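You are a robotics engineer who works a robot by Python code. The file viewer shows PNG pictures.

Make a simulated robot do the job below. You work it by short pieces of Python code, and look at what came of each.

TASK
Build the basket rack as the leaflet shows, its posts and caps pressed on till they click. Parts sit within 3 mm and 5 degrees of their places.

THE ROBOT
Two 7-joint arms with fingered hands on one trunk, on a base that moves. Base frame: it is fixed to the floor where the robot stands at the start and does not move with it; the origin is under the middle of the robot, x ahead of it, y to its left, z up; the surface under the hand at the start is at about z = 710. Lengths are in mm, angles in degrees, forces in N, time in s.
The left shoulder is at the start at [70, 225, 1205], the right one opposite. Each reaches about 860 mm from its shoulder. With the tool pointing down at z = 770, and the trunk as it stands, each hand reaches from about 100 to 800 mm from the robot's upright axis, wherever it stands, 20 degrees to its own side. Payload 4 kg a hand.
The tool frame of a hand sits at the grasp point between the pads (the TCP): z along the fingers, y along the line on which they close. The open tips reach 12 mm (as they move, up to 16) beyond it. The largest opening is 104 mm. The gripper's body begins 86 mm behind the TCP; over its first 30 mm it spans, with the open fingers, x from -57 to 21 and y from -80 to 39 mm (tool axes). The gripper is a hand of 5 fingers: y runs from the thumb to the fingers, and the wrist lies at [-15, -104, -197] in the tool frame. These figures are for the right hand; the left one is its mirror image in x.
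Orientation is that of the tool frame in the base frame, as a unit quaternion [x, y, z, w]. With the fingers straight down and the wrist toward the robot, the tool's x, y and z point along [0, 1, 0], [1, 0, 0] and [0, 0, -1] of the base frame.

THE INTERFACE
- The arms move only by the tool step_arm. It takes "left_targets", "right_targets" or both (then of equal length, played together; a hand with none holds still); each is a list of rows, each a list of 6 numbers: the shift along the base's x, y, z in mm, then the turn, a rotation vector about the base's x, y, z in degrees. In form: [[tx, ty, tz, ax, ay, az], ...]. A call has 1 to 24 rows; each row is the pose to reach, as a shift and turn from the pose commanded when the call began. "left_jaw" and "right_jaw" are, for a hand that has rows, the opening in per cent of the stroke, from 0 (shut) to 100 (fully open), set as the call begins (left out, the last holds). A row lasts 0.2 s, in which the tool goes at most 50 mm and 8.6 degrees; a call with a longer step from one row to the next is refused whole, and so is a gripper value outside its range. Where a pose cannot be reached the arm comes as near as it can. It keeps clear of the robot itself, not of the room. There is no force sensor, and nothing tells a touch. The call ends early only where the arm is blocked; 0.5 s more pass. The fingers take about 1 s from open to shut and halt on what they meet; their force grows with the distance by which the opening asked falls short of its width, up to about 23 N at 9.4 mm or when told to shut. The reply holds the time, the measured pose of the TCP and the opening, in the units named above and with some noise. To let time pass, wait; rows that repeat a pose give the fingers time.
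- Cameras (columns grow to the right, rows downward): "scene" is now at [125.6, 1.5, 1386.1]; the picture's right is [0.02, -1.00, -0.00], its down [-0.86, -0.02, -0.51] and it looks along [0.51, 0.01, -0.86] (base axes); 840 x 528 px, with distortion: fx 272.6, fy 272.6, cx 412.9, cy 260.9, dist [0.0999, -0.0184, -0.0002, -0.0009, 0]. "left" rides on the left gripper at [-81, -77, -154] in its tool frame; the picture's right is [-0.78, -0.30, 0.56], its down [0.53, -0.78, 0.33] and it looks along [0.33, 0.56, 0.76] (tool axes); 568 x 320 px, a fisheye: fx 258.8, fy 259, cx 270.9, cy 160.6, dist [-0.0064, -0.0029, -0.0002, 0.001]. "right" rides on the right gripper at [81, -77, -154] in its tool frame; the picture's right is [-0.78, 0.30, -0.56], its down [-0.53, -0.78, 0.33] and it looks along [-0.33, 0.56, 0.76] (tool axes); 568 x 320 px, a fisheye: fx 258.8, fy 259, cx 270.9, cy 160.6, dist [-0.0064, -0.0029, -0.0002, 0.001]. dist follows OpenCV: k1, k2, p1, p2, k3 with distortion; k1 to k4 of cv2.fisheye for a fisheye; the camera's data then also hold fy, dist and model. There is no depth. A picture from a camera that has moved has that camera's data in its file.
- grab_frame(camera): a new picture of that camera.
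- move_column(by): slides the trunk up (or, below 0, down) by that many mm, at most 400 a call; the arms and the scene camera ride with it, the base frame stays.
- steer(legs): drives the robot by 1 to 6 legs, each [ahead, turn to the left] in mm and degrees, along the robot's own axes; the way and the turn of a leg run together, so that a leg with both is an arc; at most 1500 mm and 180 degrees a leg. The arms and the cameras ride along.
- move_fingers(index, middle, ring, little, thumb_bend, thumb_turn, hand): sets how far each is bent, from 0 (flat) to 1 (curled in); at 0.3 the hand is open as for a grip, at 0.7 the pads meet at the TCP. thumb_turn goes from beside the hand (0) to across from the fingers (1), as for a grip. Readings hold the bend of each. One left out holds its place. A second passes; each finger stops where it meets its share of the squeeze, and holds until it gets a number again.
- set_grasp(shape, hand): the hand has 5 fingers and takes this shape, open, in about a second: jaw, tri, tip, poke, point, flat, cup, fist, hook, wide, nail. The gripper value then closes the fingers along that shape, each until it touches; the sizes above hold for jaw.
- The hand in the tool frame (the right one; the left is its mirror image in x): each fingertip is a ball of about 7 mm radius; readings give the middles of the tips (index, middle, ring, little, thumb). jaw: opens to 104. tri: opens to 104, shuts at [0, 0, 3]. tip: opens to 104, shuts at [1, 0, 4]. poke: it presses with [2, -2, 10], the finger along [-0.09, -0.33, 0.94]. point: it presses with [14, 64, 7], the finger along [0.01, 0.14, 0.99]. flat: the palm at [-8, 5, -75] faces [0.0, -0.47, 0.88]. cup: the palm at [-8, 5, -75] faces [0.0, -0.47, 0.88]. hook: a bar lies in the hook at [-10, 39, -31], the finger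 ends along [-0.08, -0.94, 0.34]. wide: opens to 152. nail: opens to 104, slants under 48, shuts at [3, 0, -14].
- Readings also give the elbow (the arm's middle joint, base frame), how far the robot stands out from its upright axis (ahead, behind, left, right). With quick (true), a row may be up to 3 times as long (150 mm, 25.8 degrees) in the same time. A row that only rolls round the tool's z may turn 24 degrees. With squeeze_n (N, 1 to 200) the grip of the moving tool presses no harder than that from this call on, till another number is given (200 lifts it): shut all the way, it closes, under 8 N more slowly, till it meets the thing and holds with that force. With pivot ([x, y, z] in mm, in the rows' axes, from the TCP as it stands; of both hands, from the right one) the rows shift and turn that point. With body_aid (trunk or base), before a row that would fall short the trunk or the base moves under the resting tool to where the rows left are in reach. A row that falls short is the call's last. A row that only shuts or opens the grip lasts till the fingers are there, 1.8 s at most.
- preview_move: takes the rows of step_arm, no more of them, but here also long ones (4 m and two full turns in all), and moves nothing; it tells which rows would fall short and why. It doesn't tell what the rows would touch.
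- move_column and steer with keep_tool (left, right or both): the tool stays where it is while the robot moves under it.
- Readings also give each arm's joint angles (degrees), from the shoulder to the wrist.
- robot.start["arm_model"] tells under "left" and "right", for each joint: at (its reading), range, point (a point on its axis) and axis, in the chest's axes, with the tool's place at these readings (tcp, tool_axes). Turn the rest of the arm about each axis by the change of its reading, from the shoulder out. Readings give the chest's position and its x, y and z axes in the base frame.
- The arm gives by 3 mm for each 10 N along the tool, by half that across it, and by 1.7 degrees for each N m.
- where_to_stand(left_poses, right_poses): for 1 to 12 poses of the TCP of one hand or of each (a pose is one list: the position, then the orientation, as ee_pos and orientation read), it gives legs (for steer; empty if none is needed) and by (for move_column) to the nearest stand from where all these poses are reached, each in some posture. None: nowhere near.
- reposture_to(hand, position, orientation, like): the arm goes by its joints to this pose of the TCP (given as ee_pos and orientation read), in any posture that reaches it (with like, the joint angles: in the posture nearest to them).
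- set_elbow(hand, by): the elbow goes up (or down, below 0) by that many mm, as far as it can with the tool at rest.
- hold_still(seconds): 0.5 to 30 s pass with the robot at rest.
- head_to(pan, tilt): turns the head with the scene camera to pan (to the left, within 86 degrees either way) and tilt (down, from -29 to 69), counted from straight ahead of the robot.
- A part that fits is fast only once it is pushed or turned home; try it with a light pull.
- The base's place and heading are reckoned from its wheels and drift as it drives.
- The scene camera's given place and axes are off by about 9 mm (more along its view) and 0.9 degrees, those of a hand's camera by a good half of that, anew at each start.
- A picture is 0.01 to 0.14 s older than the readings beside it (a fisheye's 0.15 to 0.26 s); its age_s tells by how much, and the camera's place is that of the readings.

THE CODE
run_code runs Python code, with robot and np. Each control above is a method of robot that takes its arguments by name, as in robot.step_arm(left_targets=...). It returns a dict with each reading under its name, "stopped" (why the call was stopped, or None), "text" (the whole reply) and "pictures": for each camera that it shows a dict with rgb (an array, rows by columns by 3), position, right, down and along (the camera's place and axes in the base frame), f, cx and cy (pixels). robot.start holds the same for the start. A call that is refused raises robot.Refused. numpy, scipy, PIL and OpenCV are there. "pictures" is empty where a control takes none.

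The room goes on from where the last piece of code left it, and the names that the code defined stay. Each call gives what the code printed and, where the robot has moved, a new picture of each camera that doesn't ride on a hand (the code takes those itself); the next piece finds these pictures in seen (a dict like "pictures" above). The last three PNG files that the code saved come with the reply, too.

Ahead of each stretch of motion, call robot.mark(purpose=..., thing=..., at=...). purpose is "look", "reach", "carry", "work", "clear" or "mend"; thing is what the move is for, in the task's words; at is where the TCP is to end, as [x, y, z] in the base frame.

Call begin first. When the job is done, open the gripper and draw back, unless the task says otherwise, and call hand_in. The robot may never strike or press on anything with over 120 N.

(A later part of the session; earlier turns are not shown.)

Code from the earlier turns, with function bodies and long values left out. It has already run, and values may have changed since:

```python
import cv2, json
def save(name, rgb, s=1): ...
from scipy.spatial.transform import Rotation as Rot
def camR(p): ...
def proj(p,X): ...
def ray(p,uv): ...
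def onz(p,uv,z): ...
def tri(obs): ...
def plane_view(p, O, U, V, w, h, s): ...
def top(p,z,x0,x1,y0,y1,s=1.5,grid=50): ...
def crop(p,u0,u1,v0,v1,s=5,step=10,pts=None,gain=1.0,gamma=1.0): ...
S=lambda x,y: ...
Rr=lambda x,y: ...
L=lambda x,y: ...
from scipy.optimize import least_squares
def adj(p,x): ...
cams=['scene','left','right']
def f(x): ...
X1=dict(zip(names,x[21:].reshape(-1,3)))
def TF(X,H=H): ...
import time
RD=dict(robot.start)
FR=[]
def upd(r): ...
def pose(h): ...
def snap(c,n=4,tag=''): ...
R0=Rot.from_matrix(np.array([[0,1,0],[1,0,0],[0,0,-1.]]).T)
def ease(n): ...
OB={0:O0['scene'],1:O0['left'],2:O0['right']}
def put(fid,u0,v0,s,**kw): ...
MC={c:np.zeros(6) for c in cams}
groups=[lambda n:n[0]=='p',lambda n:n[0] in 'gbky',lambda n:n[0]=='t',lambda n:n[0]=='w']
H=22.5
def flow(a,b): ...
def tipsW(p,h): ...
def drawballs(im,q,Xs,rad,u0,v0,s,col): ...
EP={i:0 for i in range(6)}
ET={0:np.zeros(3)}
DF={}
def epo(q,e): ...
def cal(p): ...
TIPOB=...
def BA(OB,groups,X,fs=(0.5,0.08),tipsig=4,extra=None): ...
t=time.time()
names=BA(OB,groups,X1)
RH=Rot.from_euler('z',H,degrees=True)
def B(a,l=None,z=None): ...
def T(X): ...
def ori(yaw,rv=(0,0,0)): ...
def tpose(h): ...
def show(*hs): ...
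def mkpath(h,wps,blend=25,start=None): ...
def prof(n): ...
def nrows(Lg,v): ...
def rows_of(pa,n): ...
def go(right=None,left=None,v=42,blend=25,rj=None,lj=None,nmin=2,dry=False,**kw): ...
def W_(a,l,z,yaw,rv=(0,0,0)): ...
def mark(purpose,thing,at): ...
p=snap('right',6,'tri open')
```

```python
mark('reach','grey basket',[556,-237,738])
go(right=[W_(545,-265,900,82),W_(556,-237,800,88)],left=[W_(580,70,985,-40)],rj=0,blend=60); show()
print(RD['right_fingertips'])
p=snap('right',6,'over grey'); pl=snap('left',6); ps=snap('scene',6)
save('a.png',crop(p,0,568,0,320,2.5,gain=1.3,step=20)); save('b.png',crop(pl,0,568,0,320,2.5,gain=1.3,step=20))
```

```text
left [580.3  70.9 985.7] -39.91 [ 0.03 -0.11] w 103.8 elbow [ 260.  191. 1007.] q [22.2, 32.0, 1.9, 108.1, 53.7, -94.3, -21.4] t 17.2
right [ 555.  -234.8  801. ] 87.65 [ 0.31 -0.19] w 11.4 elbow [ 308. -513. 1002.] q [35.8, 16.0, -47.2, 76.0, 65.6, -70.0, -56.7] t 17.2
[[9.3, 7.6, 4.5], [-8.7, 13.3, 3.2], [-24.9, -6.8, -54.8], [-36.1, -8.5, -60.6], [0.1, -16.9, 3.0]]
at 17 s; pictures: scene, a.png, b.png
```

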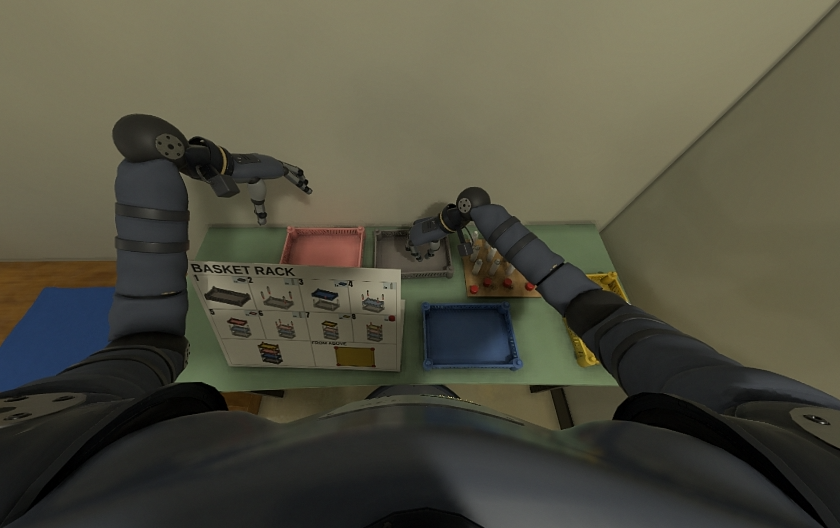

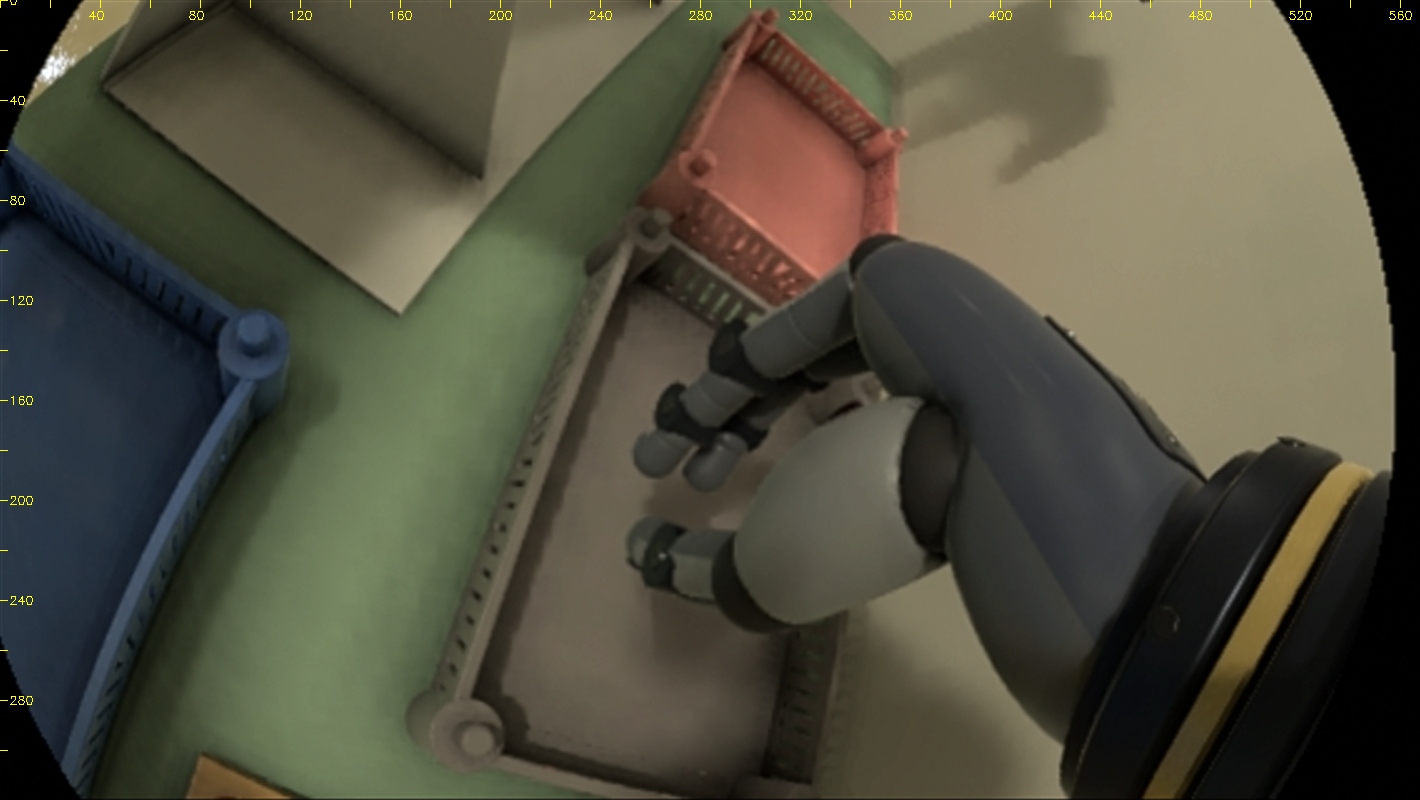

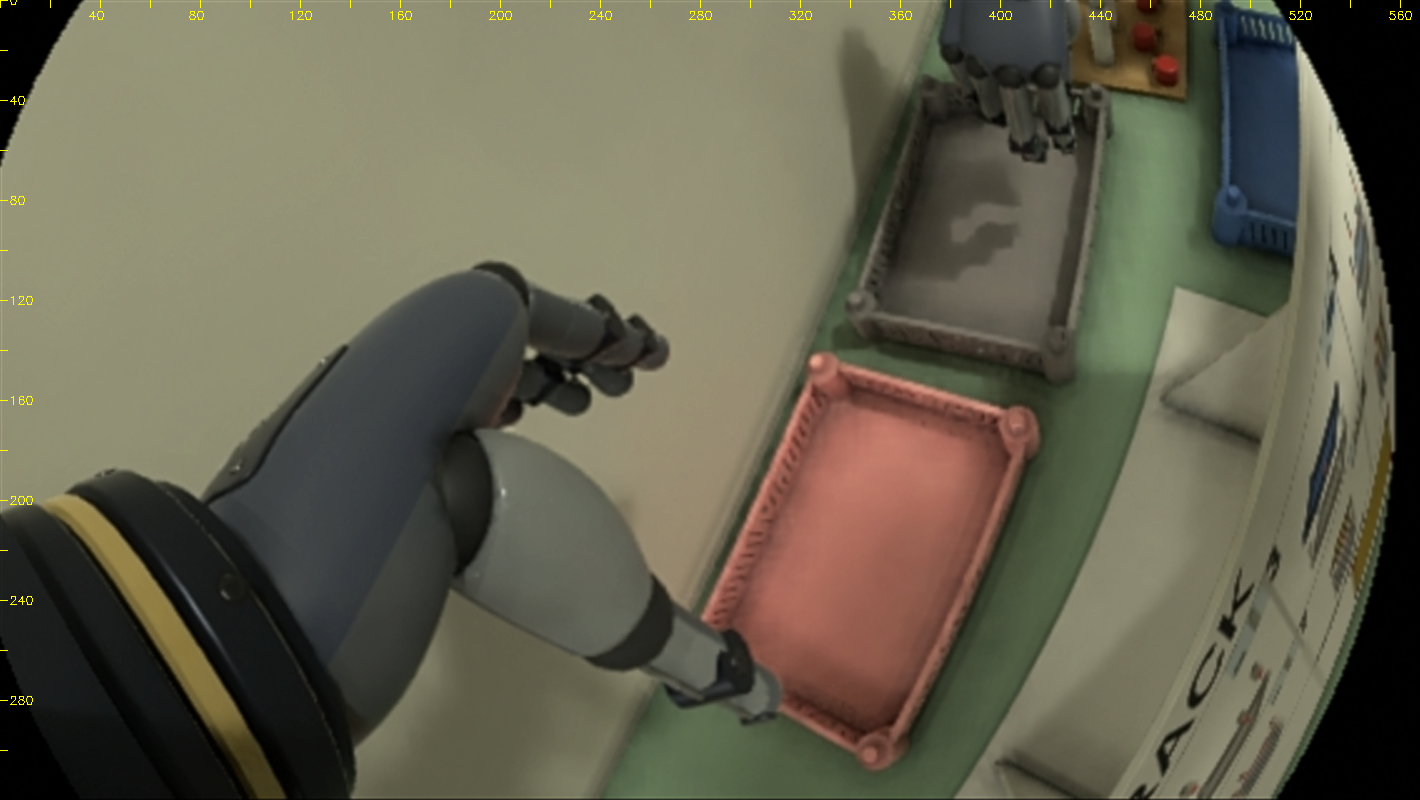

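```python
print(RD['right_bend'])
p=FR[12]; pl=FR[13]
def zoomset(p,items,half=22,s=7,gain=1.6,ncol=4,draw=None,gamma=1.0):
    """tiles centred on rounded pixel; returns image and tile origins"""
    tiles=[];org={}
    for n,uv in items.items():
        u0,v0=int(round(uv[0]))-half,int(round(uv[1]))-half; org[n]=(u0,v0)
        im=crop(p,u0,u0+2*half,v0,v0+2*half,s,step=0,gain=gain,gamma=gamma)
        if draw: draw(im,n,u0,v0,s)
        cv2.putText(im,n,(4,14),0,0.5,(255,255,0),1); tiles.append(im)
    while len(tiles)%ncol: tiles.append(np.zeros_like(tiles[0]))
    return np.vstack([np.hstack(tiles[i:i+ncol]) for i in range(0,len(tiles),ncol)]),org
def cyl_lines(q,C,ax,r,h0,h1,rings=(0,1)):
    ax=np.asarray(ax,float); d=q['position']-C; d=d-ax*(d@ax); D=np.linalg.norm(d); e1=d/D; e2=np.cross(ax,e1)
    ph=np.arccos(min(1,r/D)); out=[]
    for sg in(1,-1):
        o=r*(np.cos(ph)*e1+sg*np.sin(ph)*e2); out.append(C+o+np.linspace(h0,h1,8)[:,None]*ax)
    if 1 in rings:
        th=np.linspace(0,2*np.pi,40)[:,None]; out.append(C+h1*ax+r*(np.cos(th)*e1+np.sin(th)*e2))
    if 0 in rings:
        th=np.linspace(-ph,ph,20)[:,None]; out.append(C+h0*ax+r*(np.cos(th)*e1+np.sin(th)*e2))
    return out
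def drawl(im,q,lines,u0,v0,s,col=(0,255,255)):
    for Lw in lines:
        uv=(proj(q,Lw)-[u0,v0])*s; cv2.polylines(im,[np.round(uv*16).astype(np.int32)],False,col,1,cv2.LINE_AA,4)
UP=np.array([0,0,1.])
DM=dict(rp=5,hp=10,rb=13,hb=37)
def corner_lines(q,top,ax=UP): return cyl_lines(q,top,ax,DM['rp'],-DM['hp'],0)+cyl_lines(q,top,ax,DM['rb'],-DM['hp']-DM['hb'],-DM['hp'])
q=cal(p); it={n:proj(q,X1[n]) for n in['gFR','gFL','bBL','kFR']}
a,org=zoomset(p,it,24,7); b,_=zoomset(p,it,24,7,draw=lambda im,n,u0,v0,s:drawl(im,q,corner_lines(q,X1[n]),u0,v0,s))
save('a.png',np.vstack([a,b])); print(org)
q=cal(pl); it={n:proj(q,X1[n]) for n in['gFR','gFL','gBL','bBL','kFR','kBR','kFL','foot']}
a,org=zoomset(pl,it,16,10); save('b.png',a); print(org)
```

```text
[0.69, 0.66, 0.95, 0.96, 0.63, 1.0]
{'gFR': (163, 268), 'gFL': (237, 61), 'bBL': (75, 104), 'kFR': (258, 38)}
{'gFR': (423, 18), 'gFL': (409, 117), 'gBL': (328, 101), 'bBL': (478, 60), 'kFR': (392, 150), 'kBR': (313, 127), 'kFL': (336, 282), 'foot': (456, 96)}
at 17 s; pictures: a.png, b.png
```

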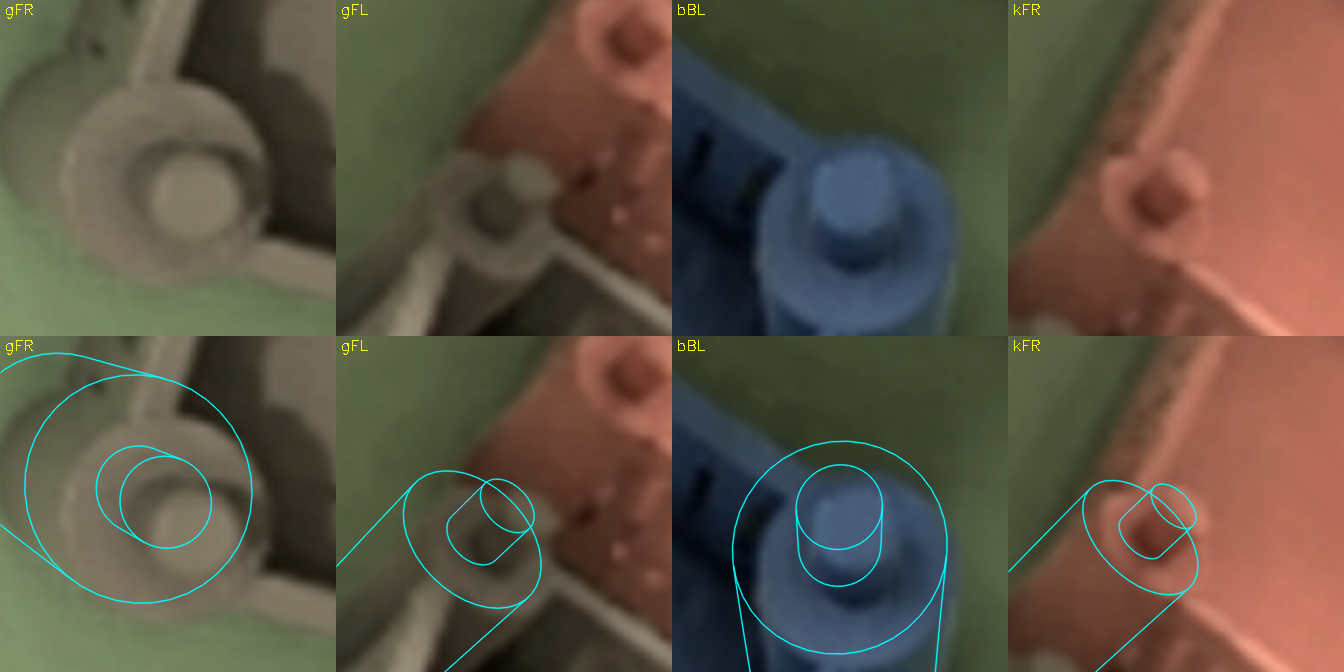

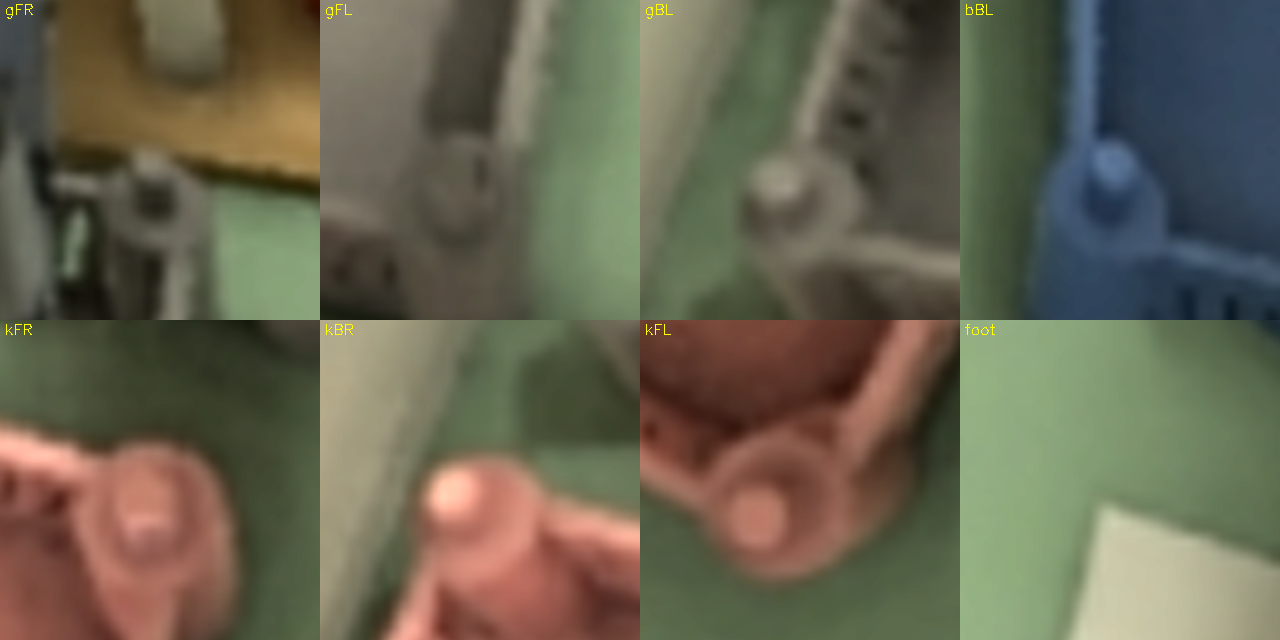

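```python
from scipy.ndimage import map_coordinates, gaussian_filter
from scipy.optimize import minimize
def grads(p,sig=0.7):
    key='_g%.1f'%sig
    if key not in p:
        im=np.sqrt(p['rgb'].astype(float)+4)*16
        p[key]=([gaussian_filter(im[...,c],sig,order=(0,1)) for c in range(3)],[gaussian_filter(im[...,c],sig,order=(1,0)) for c in range(3)])
    return p[key]
def samp(q,lines,ds=0.8):
    U=[];N=[]
    for Lw in lines:
        uv=proj(q,Lw); s=np.r_[0,np.cumsum(np.linalg.norm(np.diff(uv,axis=0),axis=1))]
        n=max(3,int(s[-1]/ds)); t=np.linspace(0,s[-1],n); w=np.stack([np.interp(t,s,uv[:,j]) for j in(0,1)],1)
        d=np.gradient(w,axis=0); d/=np.linalg.norm(d,axis=1)[:,None]+1e-9; U.append(w); N.append(np.stack([d[:,1],-d[:,0]],1))
    return np.vstack(U),np.vstack(N)
def escore(p,U,N,sat=6.,order=1):
    gx,gy=grads(p); co=[U[...,1],U[...,0]]; gn=0;gt=0
    for c in range(3):
        a=map_coordinates(gx[c],co,order=order,mode='constant'); b=map_coordinates(gy[c],co,order=order,mode='constant')
        gn=gn+(a*N[:,0]+b*N[:,1])**2; gt=gt+(a*N[:,1]-b*N[:,0])**2
    g=np.sqrt(gn/3)*gn/(gn+2*gt+1e-6)
    return np.log1p(g/sat*2).mean(-1)
def shiftfit(p,q,lines,rng=4,mask=None):
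    U,N=samp(q,lines)
    if mask is not None: k=mask(U); U,N=U[k],N[k]
    best=np.zeros(2)
    for r_,st in((rng,0.5),(0.5,0.1)):
        g=np.arange(-r_,r_+1e-6,st); D=np.stack(np.meshgrid(g,g),-1).reshape(-1,2)+best
        sc=escore(p,U[None]+D[:,None],N); best=D[sc.argmax()]
    return best,sc.max()
DM.update(rp=4.9,hp=10,rb=11.9,hb=37,rq=9,hq=66)
def corner_lines(q,top,ax=UP,full=False):
    return cyl_lines(q,top,ax,DM['rp'],-DM['hp'],0)+cyl_lines(q,top,ax,DM['rb'],-DM['hp']-(DM['hb'] if full else 12),-DM['hp'],rings=(0,1) if full else (1,))
def post_lines(q,top,ax=UP):
    return cyl_lines(q,top,ax,DM['rp'],-DM['hp'],0)+cyl_lines(q,top,ax,DM['rq'],-DM['hp']-DM['hq'],-DM['hp'])
def model_lines(q,n,X): return post_lines(q,X) if n[0]=='p' else corner_lines(q,X)
def autofit(p,ns,X,rng=4,init={},half=20,s=6,ncol=6,store=True,gain=1.6):
    q=cal(p); it={};sh={}
    for n in ns:
        uv=proj(q,X[n]); Xn=X[n]
        if n in init:
            Xn=q['position']+ray(q,init[n])[0]*np.linalg.norm(X[n]-q['position']); uv=proj(q,Xn)
        d,sc=shiftfit(p,q,model_lines(q,n,Xn),rng); it[n]=uv+d; sh[n]=(Xn,d)
        if store: OB.setdefault(p['id'],{})[n]=tuple(uv+d)
    im,_=zoomset(p,it,half,s,gain=gain,ncol=ncol,draw=lambda im,n,u0,v0,s:drawl(im,q,model_lines(q,n,sh[n][0]),u0-sh[n][1][0],v0-sh[n][1][1],s))
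    print(p['id'],{n:(it[n]-proj(q,X[n])).round(1).tolist() for n in ns})
    return im
a=autofit(FR[12],['gFR','gFL','bBL','kFR','kBL','kFL'],X1,6)
b=autofit(FR[13],['gFR','gFL','gBL','bBL','kFR','kBR','kFL'],X1,3)
save('a.png',np.vstack([a,b]))
c=autofit(FR[9],['gFR','gFL','gBL','gBR','bBL','bFL','bBR','kFR','kBR','yBL','p00','p10','p20','p01','p11','p21'],X1,3)
save('b.png',c)
```

```text
12 {'gFR': [4.0, 4.3], 'gFL': [2.8, 1.9], 'bBL': [2.1, 3.3], 'kFR': [1.5, 0.8], 'kBL': [2.3, 0.4], 'kFL': [1.5, 1.0]}
13 {'gFR': [-1.2, 1.0], 'gFL': [-1.6, 0.9], 'gBL': [-2.4, 1.9], 'bBL': [-1.1, 1.0], 'kFR': [-1.7, 2.3], 'kBR': [-2.7, 1.8], 'kFL': [-3.5, 3.3]}
9 {'gFR': [0.3, -0.2], 'gFL': [-0.3, -0.6], 'gBL': [-0.6, -1.1], 'gBR': [-2.6, 1.5], 'bBL': [-0.1, -0.4], 'bFL': [-0.5, 0.7], 'bBR': [0.7, 1.0], 'kFR': [-1.0, -0.4], 'kBR': [-0.4, -1.2], 'yBL': [1.6, 0.7], 'p00': [0.5, -0.3], 'p10': [0.3, -0.2], 'p20': [0.4, -0.5], 'p01': [0.6, 0.0], 'p11': [0.0, 0.1], 'p21': [-0.2, -0.3]}
at 17 s; pictures: a.png, b.png
```

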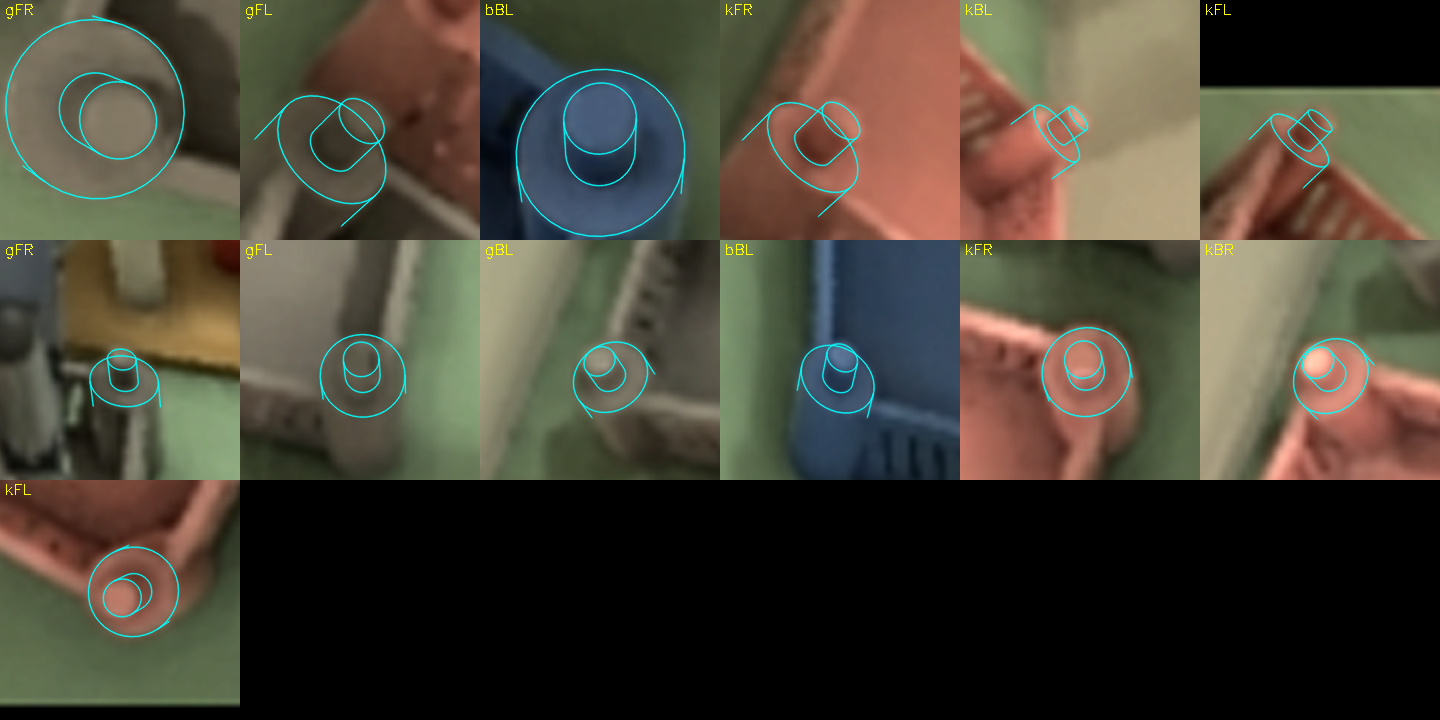

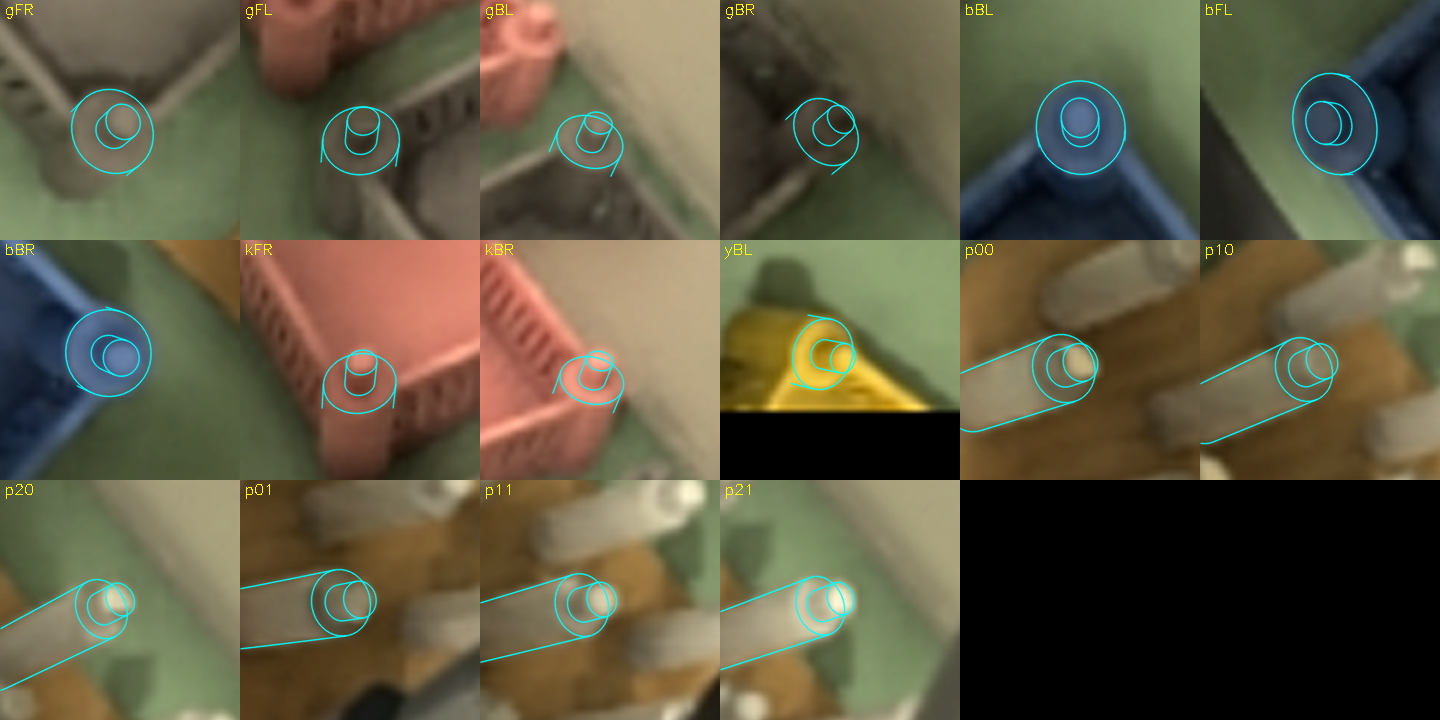

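```python
upd(robot.hold_still(seconds=0.5)); show()
p2=snap('right',6,'over grey still'); pl2=snap('left',6)
def flowm(a,b,box):
    ga=cv2.cvtColor(a,cv2.COLOR_RGB2GRAY); gb=cv2.cvtColor(b,cv2.COLOR_RGB2GRAY)
    gb=np.clip(gb*(ga.mean()/gb.mean()),0,255).astype(np.uint8); m=np.zeros_like(ga); m[box[2]:box[3],box[0]:box[1]]=255
    pts=cv2.goodFeaturesToTrack(ga,100,0.03,5,mask=m); q,st,_=cv2.calcOpticalFlowPyrLK(ga,gb,pts,None,winSize=(15,15))
    return np.median((q-pts)[st==1],0).round(2)
print(flowm(FR[12]['rgb'],p2['rgb'],(60,230,60,310)),flowm(FR[13]['rgb'],pl2['rgb'],(320,480,100,310)))
print(FR[12]['position'],p2['position'],FR[12]['along'],p2['along']); print(FR[13]['position'],pl2['position'],FR[13]['along'],pl2['along'])
print(RD['right_fingertips'])
```

```text
left [580.1  70.6 985.7] -39.91 [0. 0.] w 103.8 elbow [ 258.  190. 1003.] q [22.2, 32.0, 1.9, 108.1, 53.7, -94.3, -21.3] t 17.9
right [ 555. -235.  801.] 87.54 [ 0.06 -0.25] w 0.2 elbow [ 306. -515. 1002.] q [35.8, 16.0, -47.2, 76.1, 65.6, -69.9, -56.6] t 17.9
[ 0.12 -0.19] [-0.14 -0.02]
[ 551.7 -104.9  955. ] [ 551.7 -104.6  954.7] [ 0.1254  0.6365 -0.761 ] [ 0.1254  0.6362 -0.7612]
[ 411.4  232.8 1140.9] [ 411.5  232.9 1140.7] [ 0.6307  0.1529 -0.7608] [ 0.6304  0.1528 -0.761 ]
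[[8.4, 2.4, 4.0], [-9.3, 4.1, 3.9], [-24.9, -6.8, -54.8], [-36.1, -8.5, -60.6], [-0.8, -6.7, 3.5]]
at 18 s; pictures: scene
```

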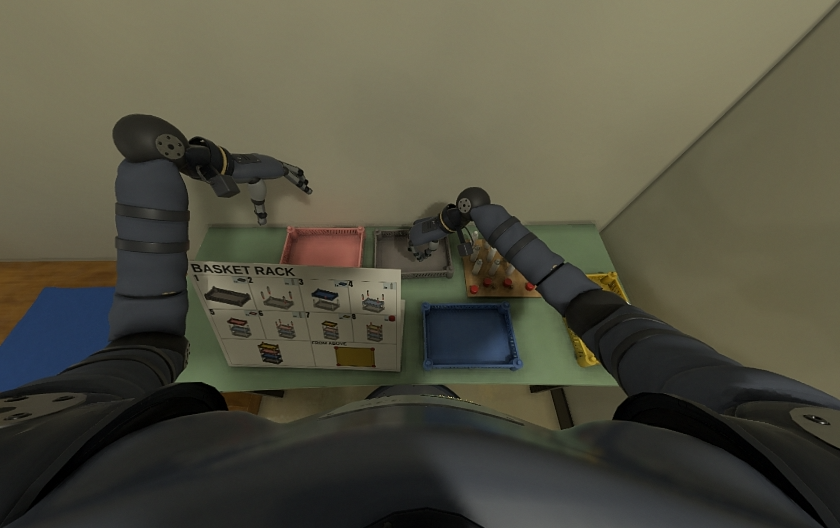

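```python
del OB[9]['gBR']
ims=[]
for i in (1,2,4,5,7,8,15,16):
    src=i if i<15 else i-3
    ns=[n for n in OB[src] if n[0] in 'pgbky']
    ini={n:OB[src][n] for n in ns}
    import io,contextlib
    with contextlib.redirect_stdout(io.StringIO()): im=autofit(FR[i],ns,X1,1.5,init=ini,half=12,s=4,ncol=16)
    big=[n for n in ns if np.abs(np.array(OB[i][n])-ini[n]).max()>1.4]; print(i,'far from my pick:',big)
    for n in big: del OB[i][n]
    ims.append(im)
del OB[12],OB[13]
OB[15]['foot']=(400/2.5,314/2.5); OB[16]['foot']=(456+(1100-960)/10,96+(506-320)/10)
save('a.png',np.vstack(ims))
def extra(Y):
    r=[]
    for b in 'gbky':
        if all(b+c in Y for c in('FL','FR','BL','BR')):
            r+=list((Y[b+'FL']+Y[b+'BR']-Y[b+'FR']-Y[b+'BL'])[:2]/0.1)
            r.append((np.linalg.norm(Y[b+'FL']-Y[b+'BR'])-np.linalg.norm(Y[b+'FR']-Y[b+'BL']))/0.1)
            if b in 'bk': r+=[(np.linalg.norm(Y[b+'FL']-Y[b+k])-np.linalg.norm(Y['gFL']-Y['g'+k]))/0.1 for k in('FR','BL')]
    return np.array(r)
TIPOB_old=TIPOB
names=BA(OB,groups,X1,extra=extra,tipsig=8)
for n in names:
    if n[0] in 'gbkyp': print(n,T(X1[n]).round(1),end='; ')
print(np.linalg.norm(X1['gFL']-X1['gFR']),np.linalg.norm(X1['gFL']-X1['gBL']))
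```

```text
1 far from my pick: ['gFL', 'kBR']
2 far from my pick: []
4 far from my pick: ['kBR', 'yBL']
5 far from my pick: ['gFR', 'bFR']
7 far from my pick: []
8 far from my pick: ['gBR', 'gFL', 'yBL']
15 far from my pick: []
16 far from my pick: []
[[ -1.28   1.98 -26.55  -0.53   0.1    0.25]
 [ -4.81   3.18  -1.37  -0.3    0.45  -0.1 ]
 [ -2.18   8.08   4.68  -0.76   0.7    0.23]] 
sd [[1.75 1.85 2.29 0.11 0.13 0.14]
 [1.45 1.09 1.82 0.12 0.11 0.13]
 [1.3  1.01 1.77 0.11 0.1  0.12]] 
z [794.9 760.4 710.6 718.2] [2.4 2.3 3.6 2.5] ep [ 7.05  1.13 -0.38] rms 0.9
0 scene [-0.04 -0.02  0.24  0.01 -0.01  0.02] rms 0.4 ['gFR']
1 left [-0.35 -0.29 -0.24 -0.03  0.03 -0.05] rms 0.23 []
2 right [-0.08  0.   -0.26 -0.01 -0.1   0.05] rms 0.21 []
3 scene [ 0.05 -0.06 -0.06 -0.01  0.   -0.04] rms 0.29 []
5 right [ 0.94  0.61 -0.06 -0.    0.24  0.02] rms 0.28 []
4 left [-0.99  0.39 -0.27 -0.01 -0.07  0.06] rms 0.5 ['kFL']
6 scene [-0.02  0.09 -0.26 -0.02  0.01  0.03] rms 0.36 ['gBL']
8 right [-0.4  -0.39  0.1  -0.   -0.01 -0.08] rms 0.29 []
7 left [ 0.48 -0.05  0.56 -0.02 -0.03  0.01] rms 0.31 []
9 right [-0.08 -0.3   0.43 -0.01  0.04  0.05] rms 0.22 []
15 right [-0.2   0.29 -0.11 -0.01 -0.05 -0.02] rms 0.22 []
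16 left [ 0.56 -0.01 -0.03  0.04  0.1  -0.03] rms 0.37 []
bBL [ 425.  -241.6  760.4]; bBR [ 423.7 -457.4  760.3]; bFL [ 278.9 -240.7  760.3]; bFR [ 277.5 -456.5  760.3]; gBL [677.  -99.2 760.4]; gBR [ 683.7 -314.9  760.3]; gFL [ 530.9 -103.8  760.5]; gFR [ 537.6 -319.5  760.3]; kBL [689.5 169.7 760.4]; kBR [687.4 -46.2 760.4]; kFL [543.3 171.1 760.3]; kFR [541.3 -44.8 760.4]; p00 [ 539.7 -397.1  794.9]; p01 [ 539.1 -447.1  794.9]; p02 [ 538.  -497.1  794.9]; p03 [ 537.2 -547.   794.9]; p10 [ 588.1 -397.9  794.9]; p11 [ 587.4 -448.2  794.9]; p12 [ 586.3 -498.1  794.9]; p13 [ 584.6 -547.1  794.9]; p20 [ 636.5 -398.8  794.9]; p21 [ 635.2 -448.9  794.9]; p22 [ 634.  -498.7  794.9]; p23 [ 632.9 -547.7  794.8]; yBL [ 502.4 -619.1  760.4]; yBR [ 509.  -763.7  760.3]; yFL [ 286.1 -629.   760.3]; yFR [ 292.7 -773.6  760.4]; 215.82187326197803 146.1606280551638
at 18 s; pictures: a.png
```

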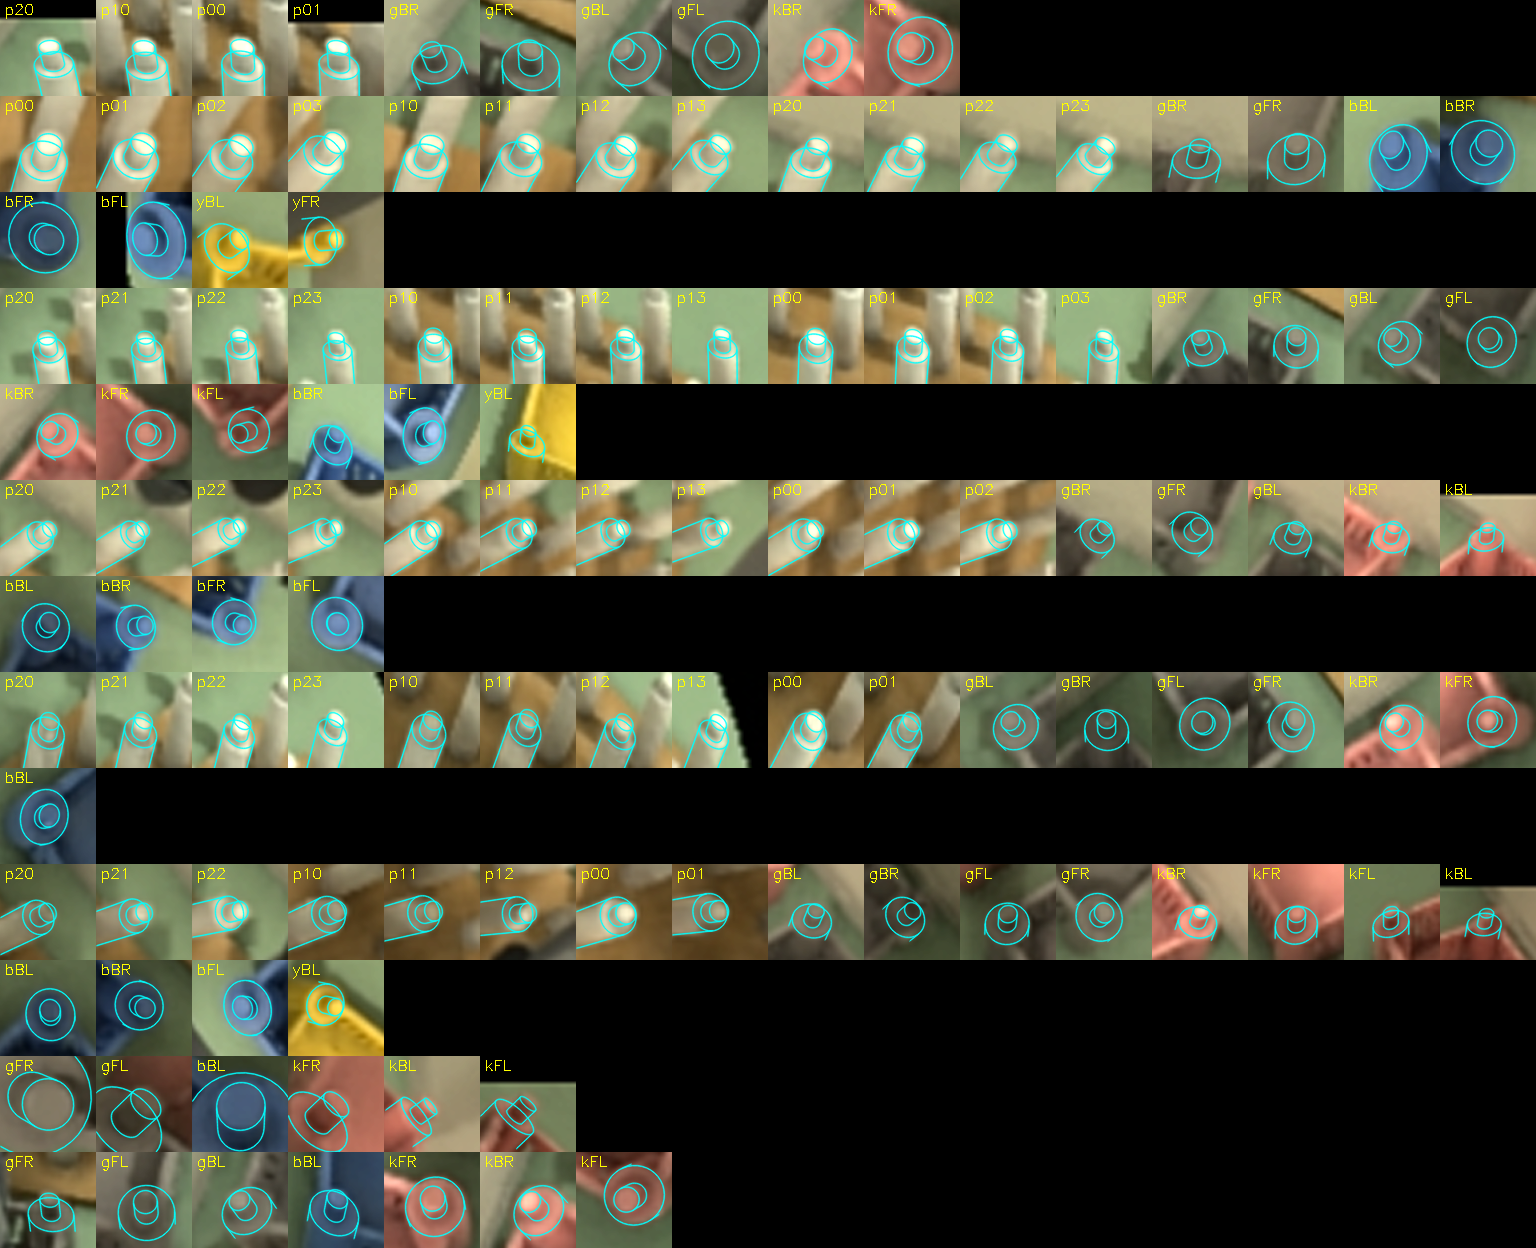

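```python
mark('carry','grey basket',[504,-250,738])
go(right=[W_(563,-233,790,88),W_(562,-233,738,88),W_(504,-250,738,88)],v=20,blend=[8,6]); show('right')
p=snap('right',6,'pulled'); pl=snap('left',6)
save('a.png',crop(p,0,568,0,320,2,gain=1.3,step=20)); save('b.png',crop(pl,280,568,0,200,3,gain=1.3,step=20))
```

```text
right [ 504.  -250.2  735.5] 88.23 [0.1  0.45] w 0.2 elbow [ 258. -532.  980.] q [26.6, 19.3, -47.8, 78.1, 64.5, -63.5, -61.5] t 20.2
at 20 s; pictures: scene, a.png, b.png
```

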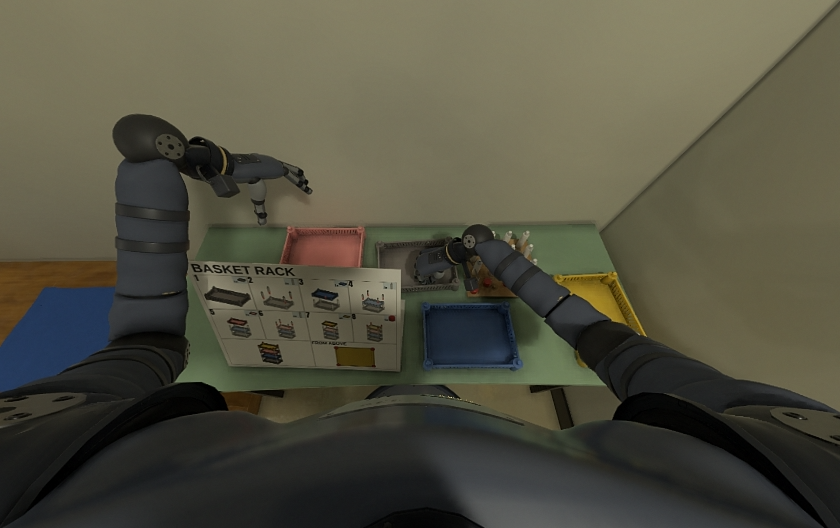

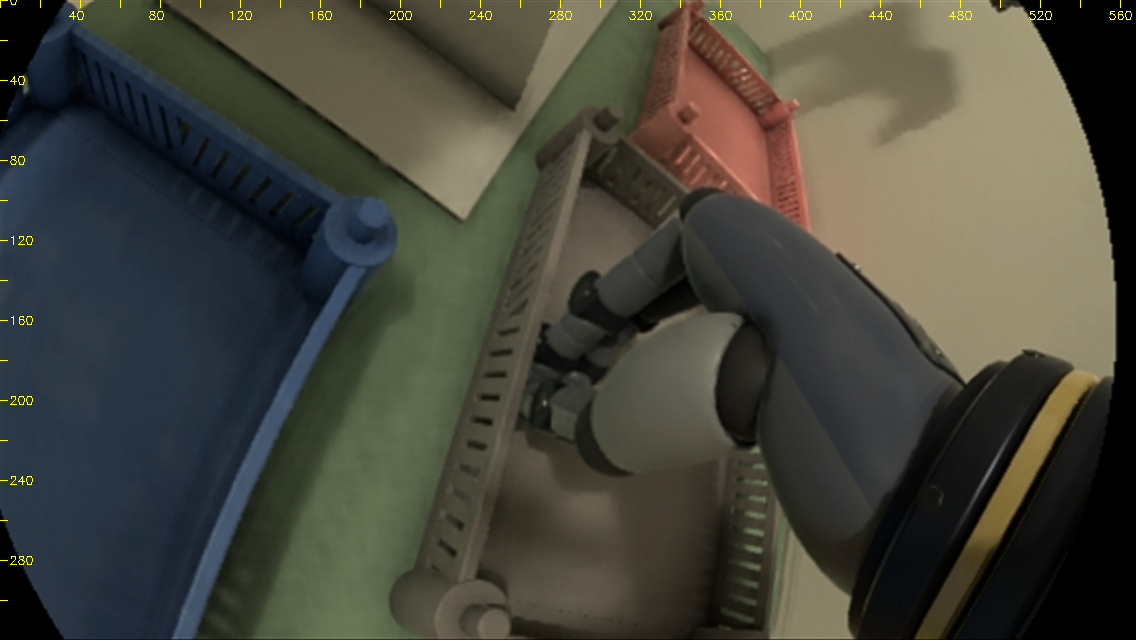

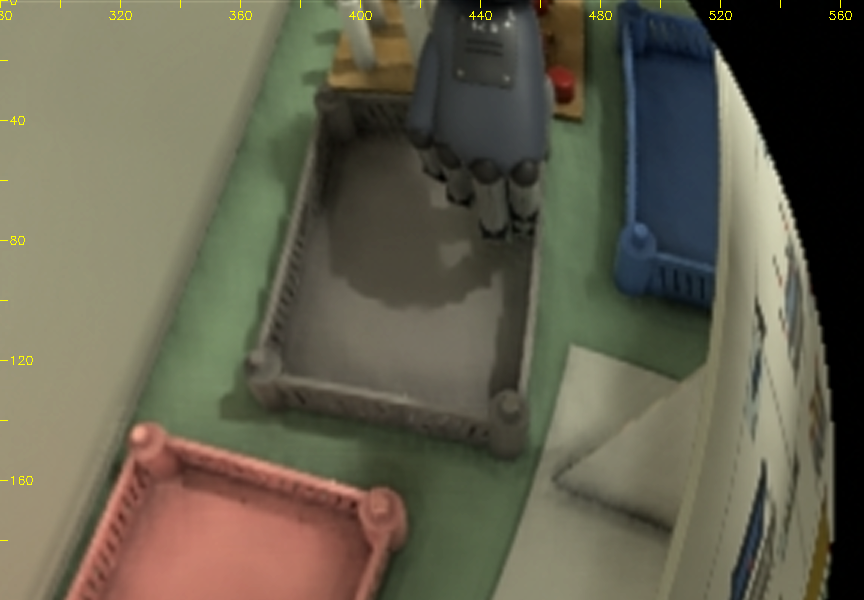

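```python
for c in('FL','FR','BL','BR'): X1['h'+c]=X1['g'+c]+B(-47,-15,0)
X1['hFL']=onz(cal(FR[18]),(304.5,56.5),760.4); X1['hFR']=onz(cal(FR[18]),(246,311),760.4); X1['hBL']=onz(cal(FR[19]),(366,119),760.4)
X1['hBR']=X1['hBL']+X1['hFR']-X1['hFL']
print([T(X1['h'+c]).round(1) for c in('FL','FR','BL','BR')])
a=autofit(FR[18],['hFR','hFL','bBL','bFL','kFR','kBL'],X1,3)
b=autofit(FR[19],['hFL','hBL','hBR','bBL','kFR','kBR'],X1,2)
save('c.png',np.vstack([a,b]))
mark('reach','post 1',[539.7,-397,768])
go(right=[W_(510,-250,738,88),W_(514,-255,835,84),W_(539.7,-397,835,45)],rj=45,blend=[5,35]); show('right'); print(RD['right_fingertips'])
p=snap('right',6,'over p00'); pl=snap('left',6)
save('a.png',crop(p,0,568,0,320,2.5,gain=1.3,step=20))
```

```text
Traceback (most recent call last):
  File "code25", line 3, in <module>
    X1['hFL']=onz(cal(FR[18]),(304.5,56.5),760.4); X1['hFR']=onz(cal(FR[18]),(246,311),760.4); X1['hBL']=onz(cal(FR[19]),(366,119),760.4)
                                                                                                                 ~~^^^^
IndexError: list index out of range
at 20 s; pictures: none, as the robot has not moved
```

```python
print([(f['id'],f['cam'],f['tag']) for f in FR[9:]])
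X1['hFL']=onz(cal(p),(304.5,56.5),760.4); X1['hFR']=onz(cal(p),(246,311),760.4); X1['hBL']=onz(cal(pl),(366,119),760.4)
X1['hBR']=X1['hBL']+X1['hFR']-X1['hFL']
print([T(X1['h'+c]).round(1) for c in('FL','FR','BL','BR')])
a=autofit(p,['hFR','hFL','bBL','bFL','kFR','kBL'],X1,3)
b=autofit(pl,['hFL','hBL','hBR','bBL','kFR','kBR'],X1,2)
save('c.png',np.vstack([a,b]))
mark('reach','post 1',[539.7,-397,768])
go(right=[W_(510,-250,738,88),W_(514,-255,835,84),W_(539.7,-397,835,45)],rj=45,blend=[5,35]); show('right'); print(RD['right_fingertips'])
p=snap('right',6,'over p00'); pl=snap('left',6)
save('a.png',crop(p,0,568,0,320,2.5,gain=1.3,step=20))
```

```text
[(9, 'right', 'tri open'), (10, 'left', ''), (11, 'scene', ''), (12, 'right', 'over grey'), (13, 'left', ''), (14, 'scene', ''), (15, 'right', 'over grey still'), (16, 'left', ''), (17, 'right', 'pulled'), (18, 'left', '')]
[array([ 482.3, -126.4,  760.4]), array([ 495.4, -333.3,  760.4]), array([ 634.1, -107.6,  760.4]), array([ 647.1, -314.5,  760.4])]
17 {'hFR': [0.3, 2.3], 'hFL': [2.8, -0.9], 'bBL': [-3.5, 2.6], 'bFL': [-3.5, 3.3], 'kFR': [-3.5, 0.1], 'kBL': [-3.5, 1.0]}
18 {'hFL': [1.0, -0.3], 'hBL': [-0.2, -0.1], 'hBR': [1.6, -2.1], 'bBL': [-0.6, 0.1], 'kFR': [-0.9, 0.0], 'kBR': [-0.4, 0.1]}
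right [ 539.8 -398.   837.2] 45.35 [-0.35  0.09] w 46.4 elbow [ 201. -620. 1004.] q [18.0, 37.3, -30.0, 102.6, 52.3, -63.0, -17.5] t 22.5
[[8.7, 29.6, 3.6], [-8.1, 30.1, 3.9], [-25.1, -7.2, -55.2], [-35.9, -7.6, -62.1], [0.3, -30.7, 3.0]]
at 23 s; pictures: scene, c.png, a.png
```

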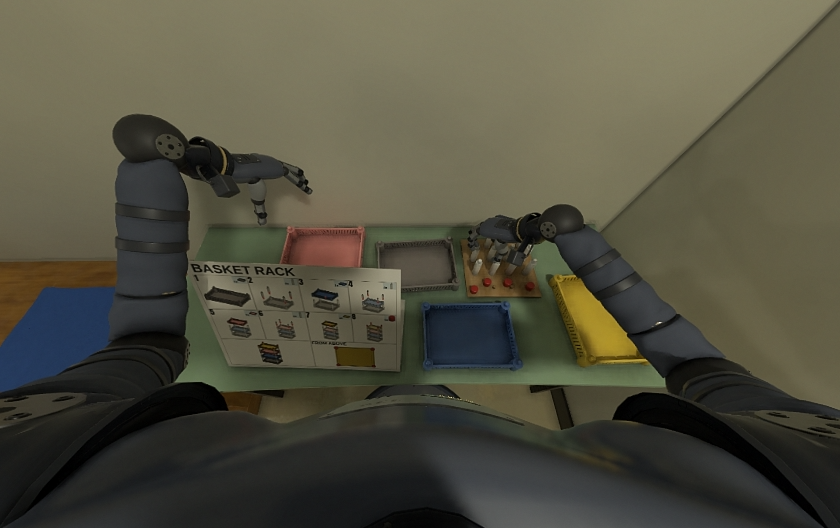

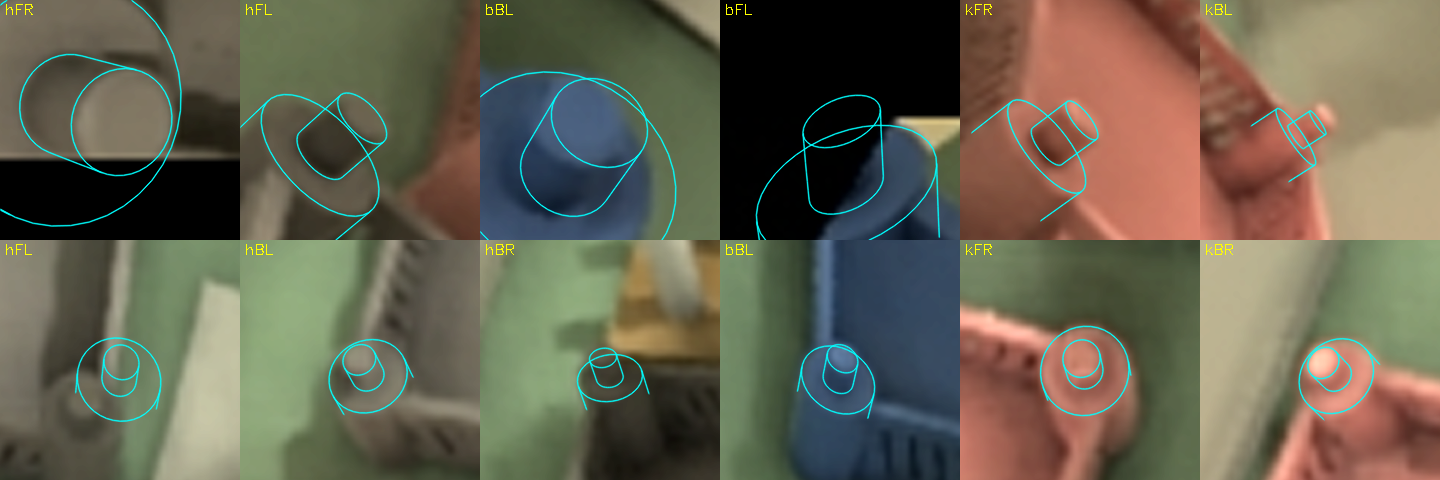

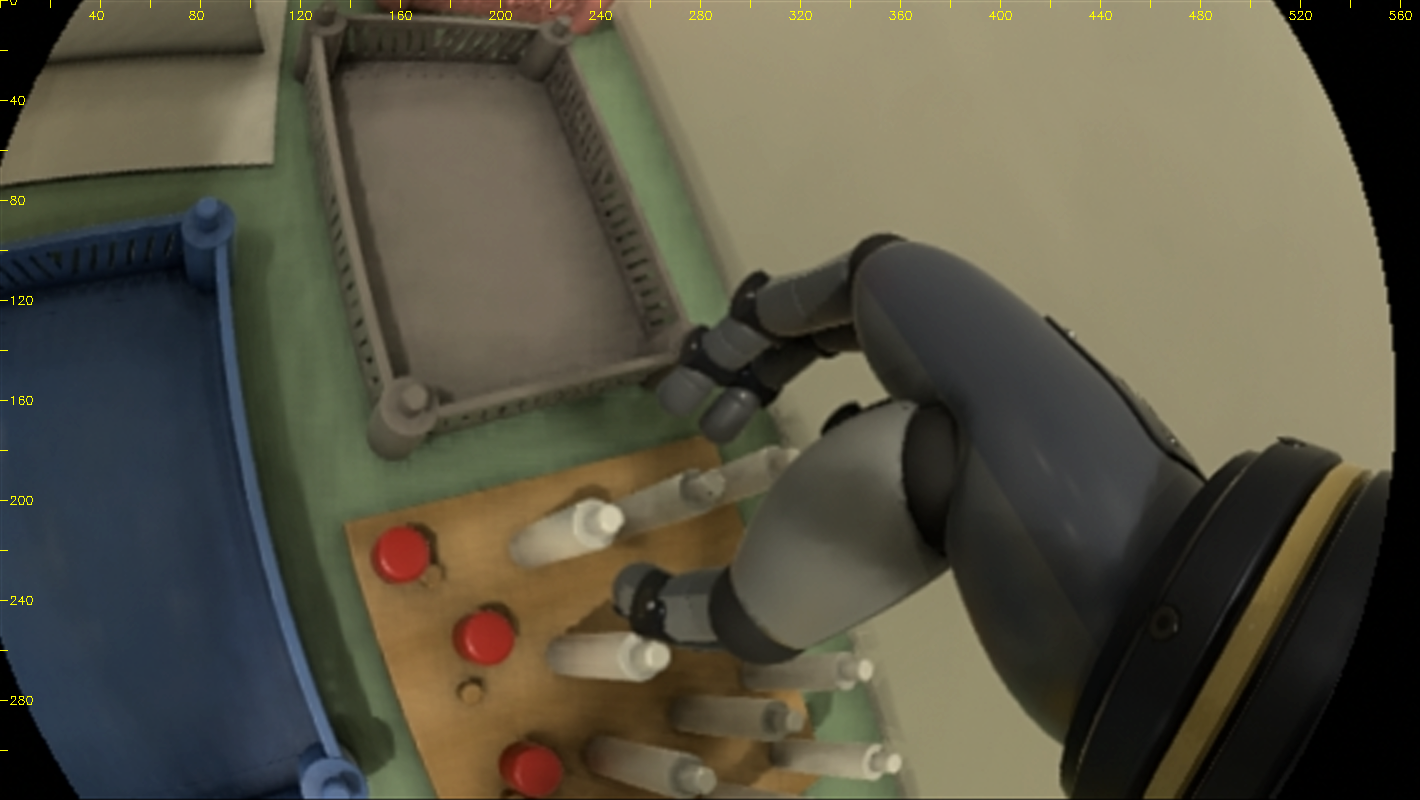

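```python
del OB[17],OB[18]
p0=p
upd(robot.hold_still(seconds=0.5)); show('right')
p=snap('right',6,'over p00 still'); pl=snap('left',6)
print(flowm(p0['rgb'],p['rgb'],(60,250,60,310)),p0['position'],p['position'],p0['along'],p['along'])
a=autofit(p,['hFR','hFL','hBL','bBL','bBR','p00','p10','p01','p11','p02','p21','p22'],X1,7)
save('a.png',a); save('b.png',crop(pl,280,568,0,200,4,gain=1.3,step=20))
```

```text
right [ 539.6 -397.7  837.2] 45.35 [-0.45  0.16] w 46.4 elbow [ 201. -620. 1004.] q [18.1, 37.3, -30.1, 102.6, 52.3, -63.1, -17.6] t 23.0
[-0.88 -1.67] [ 548.7 -202.   992.7] [ 548.5 -201.8  992.7] [ 0.5128  0.3892 -0.7652] [ 0.5126  0.3894 -0.7653]
21 {'hFR': [1.9, -1.0], 'hFL': [2.7, -4.6], 'hBL': [-0.7, 0.1], 'bBL': [1.2, -0.3], 'bBR': [1.5, 0.3], 'p00': [0.9, -0.4], 'p10': [0.6, -0.6], 'p01': [0.5, -0.1], 'p11': [-4.7, 3.3], 'p02': [2.0, -0.4], 'p21': [7.5, -4.3], 'p22': [1.0, -0.5]}
at 23 s; pictures: scene, a.png, b.png
```

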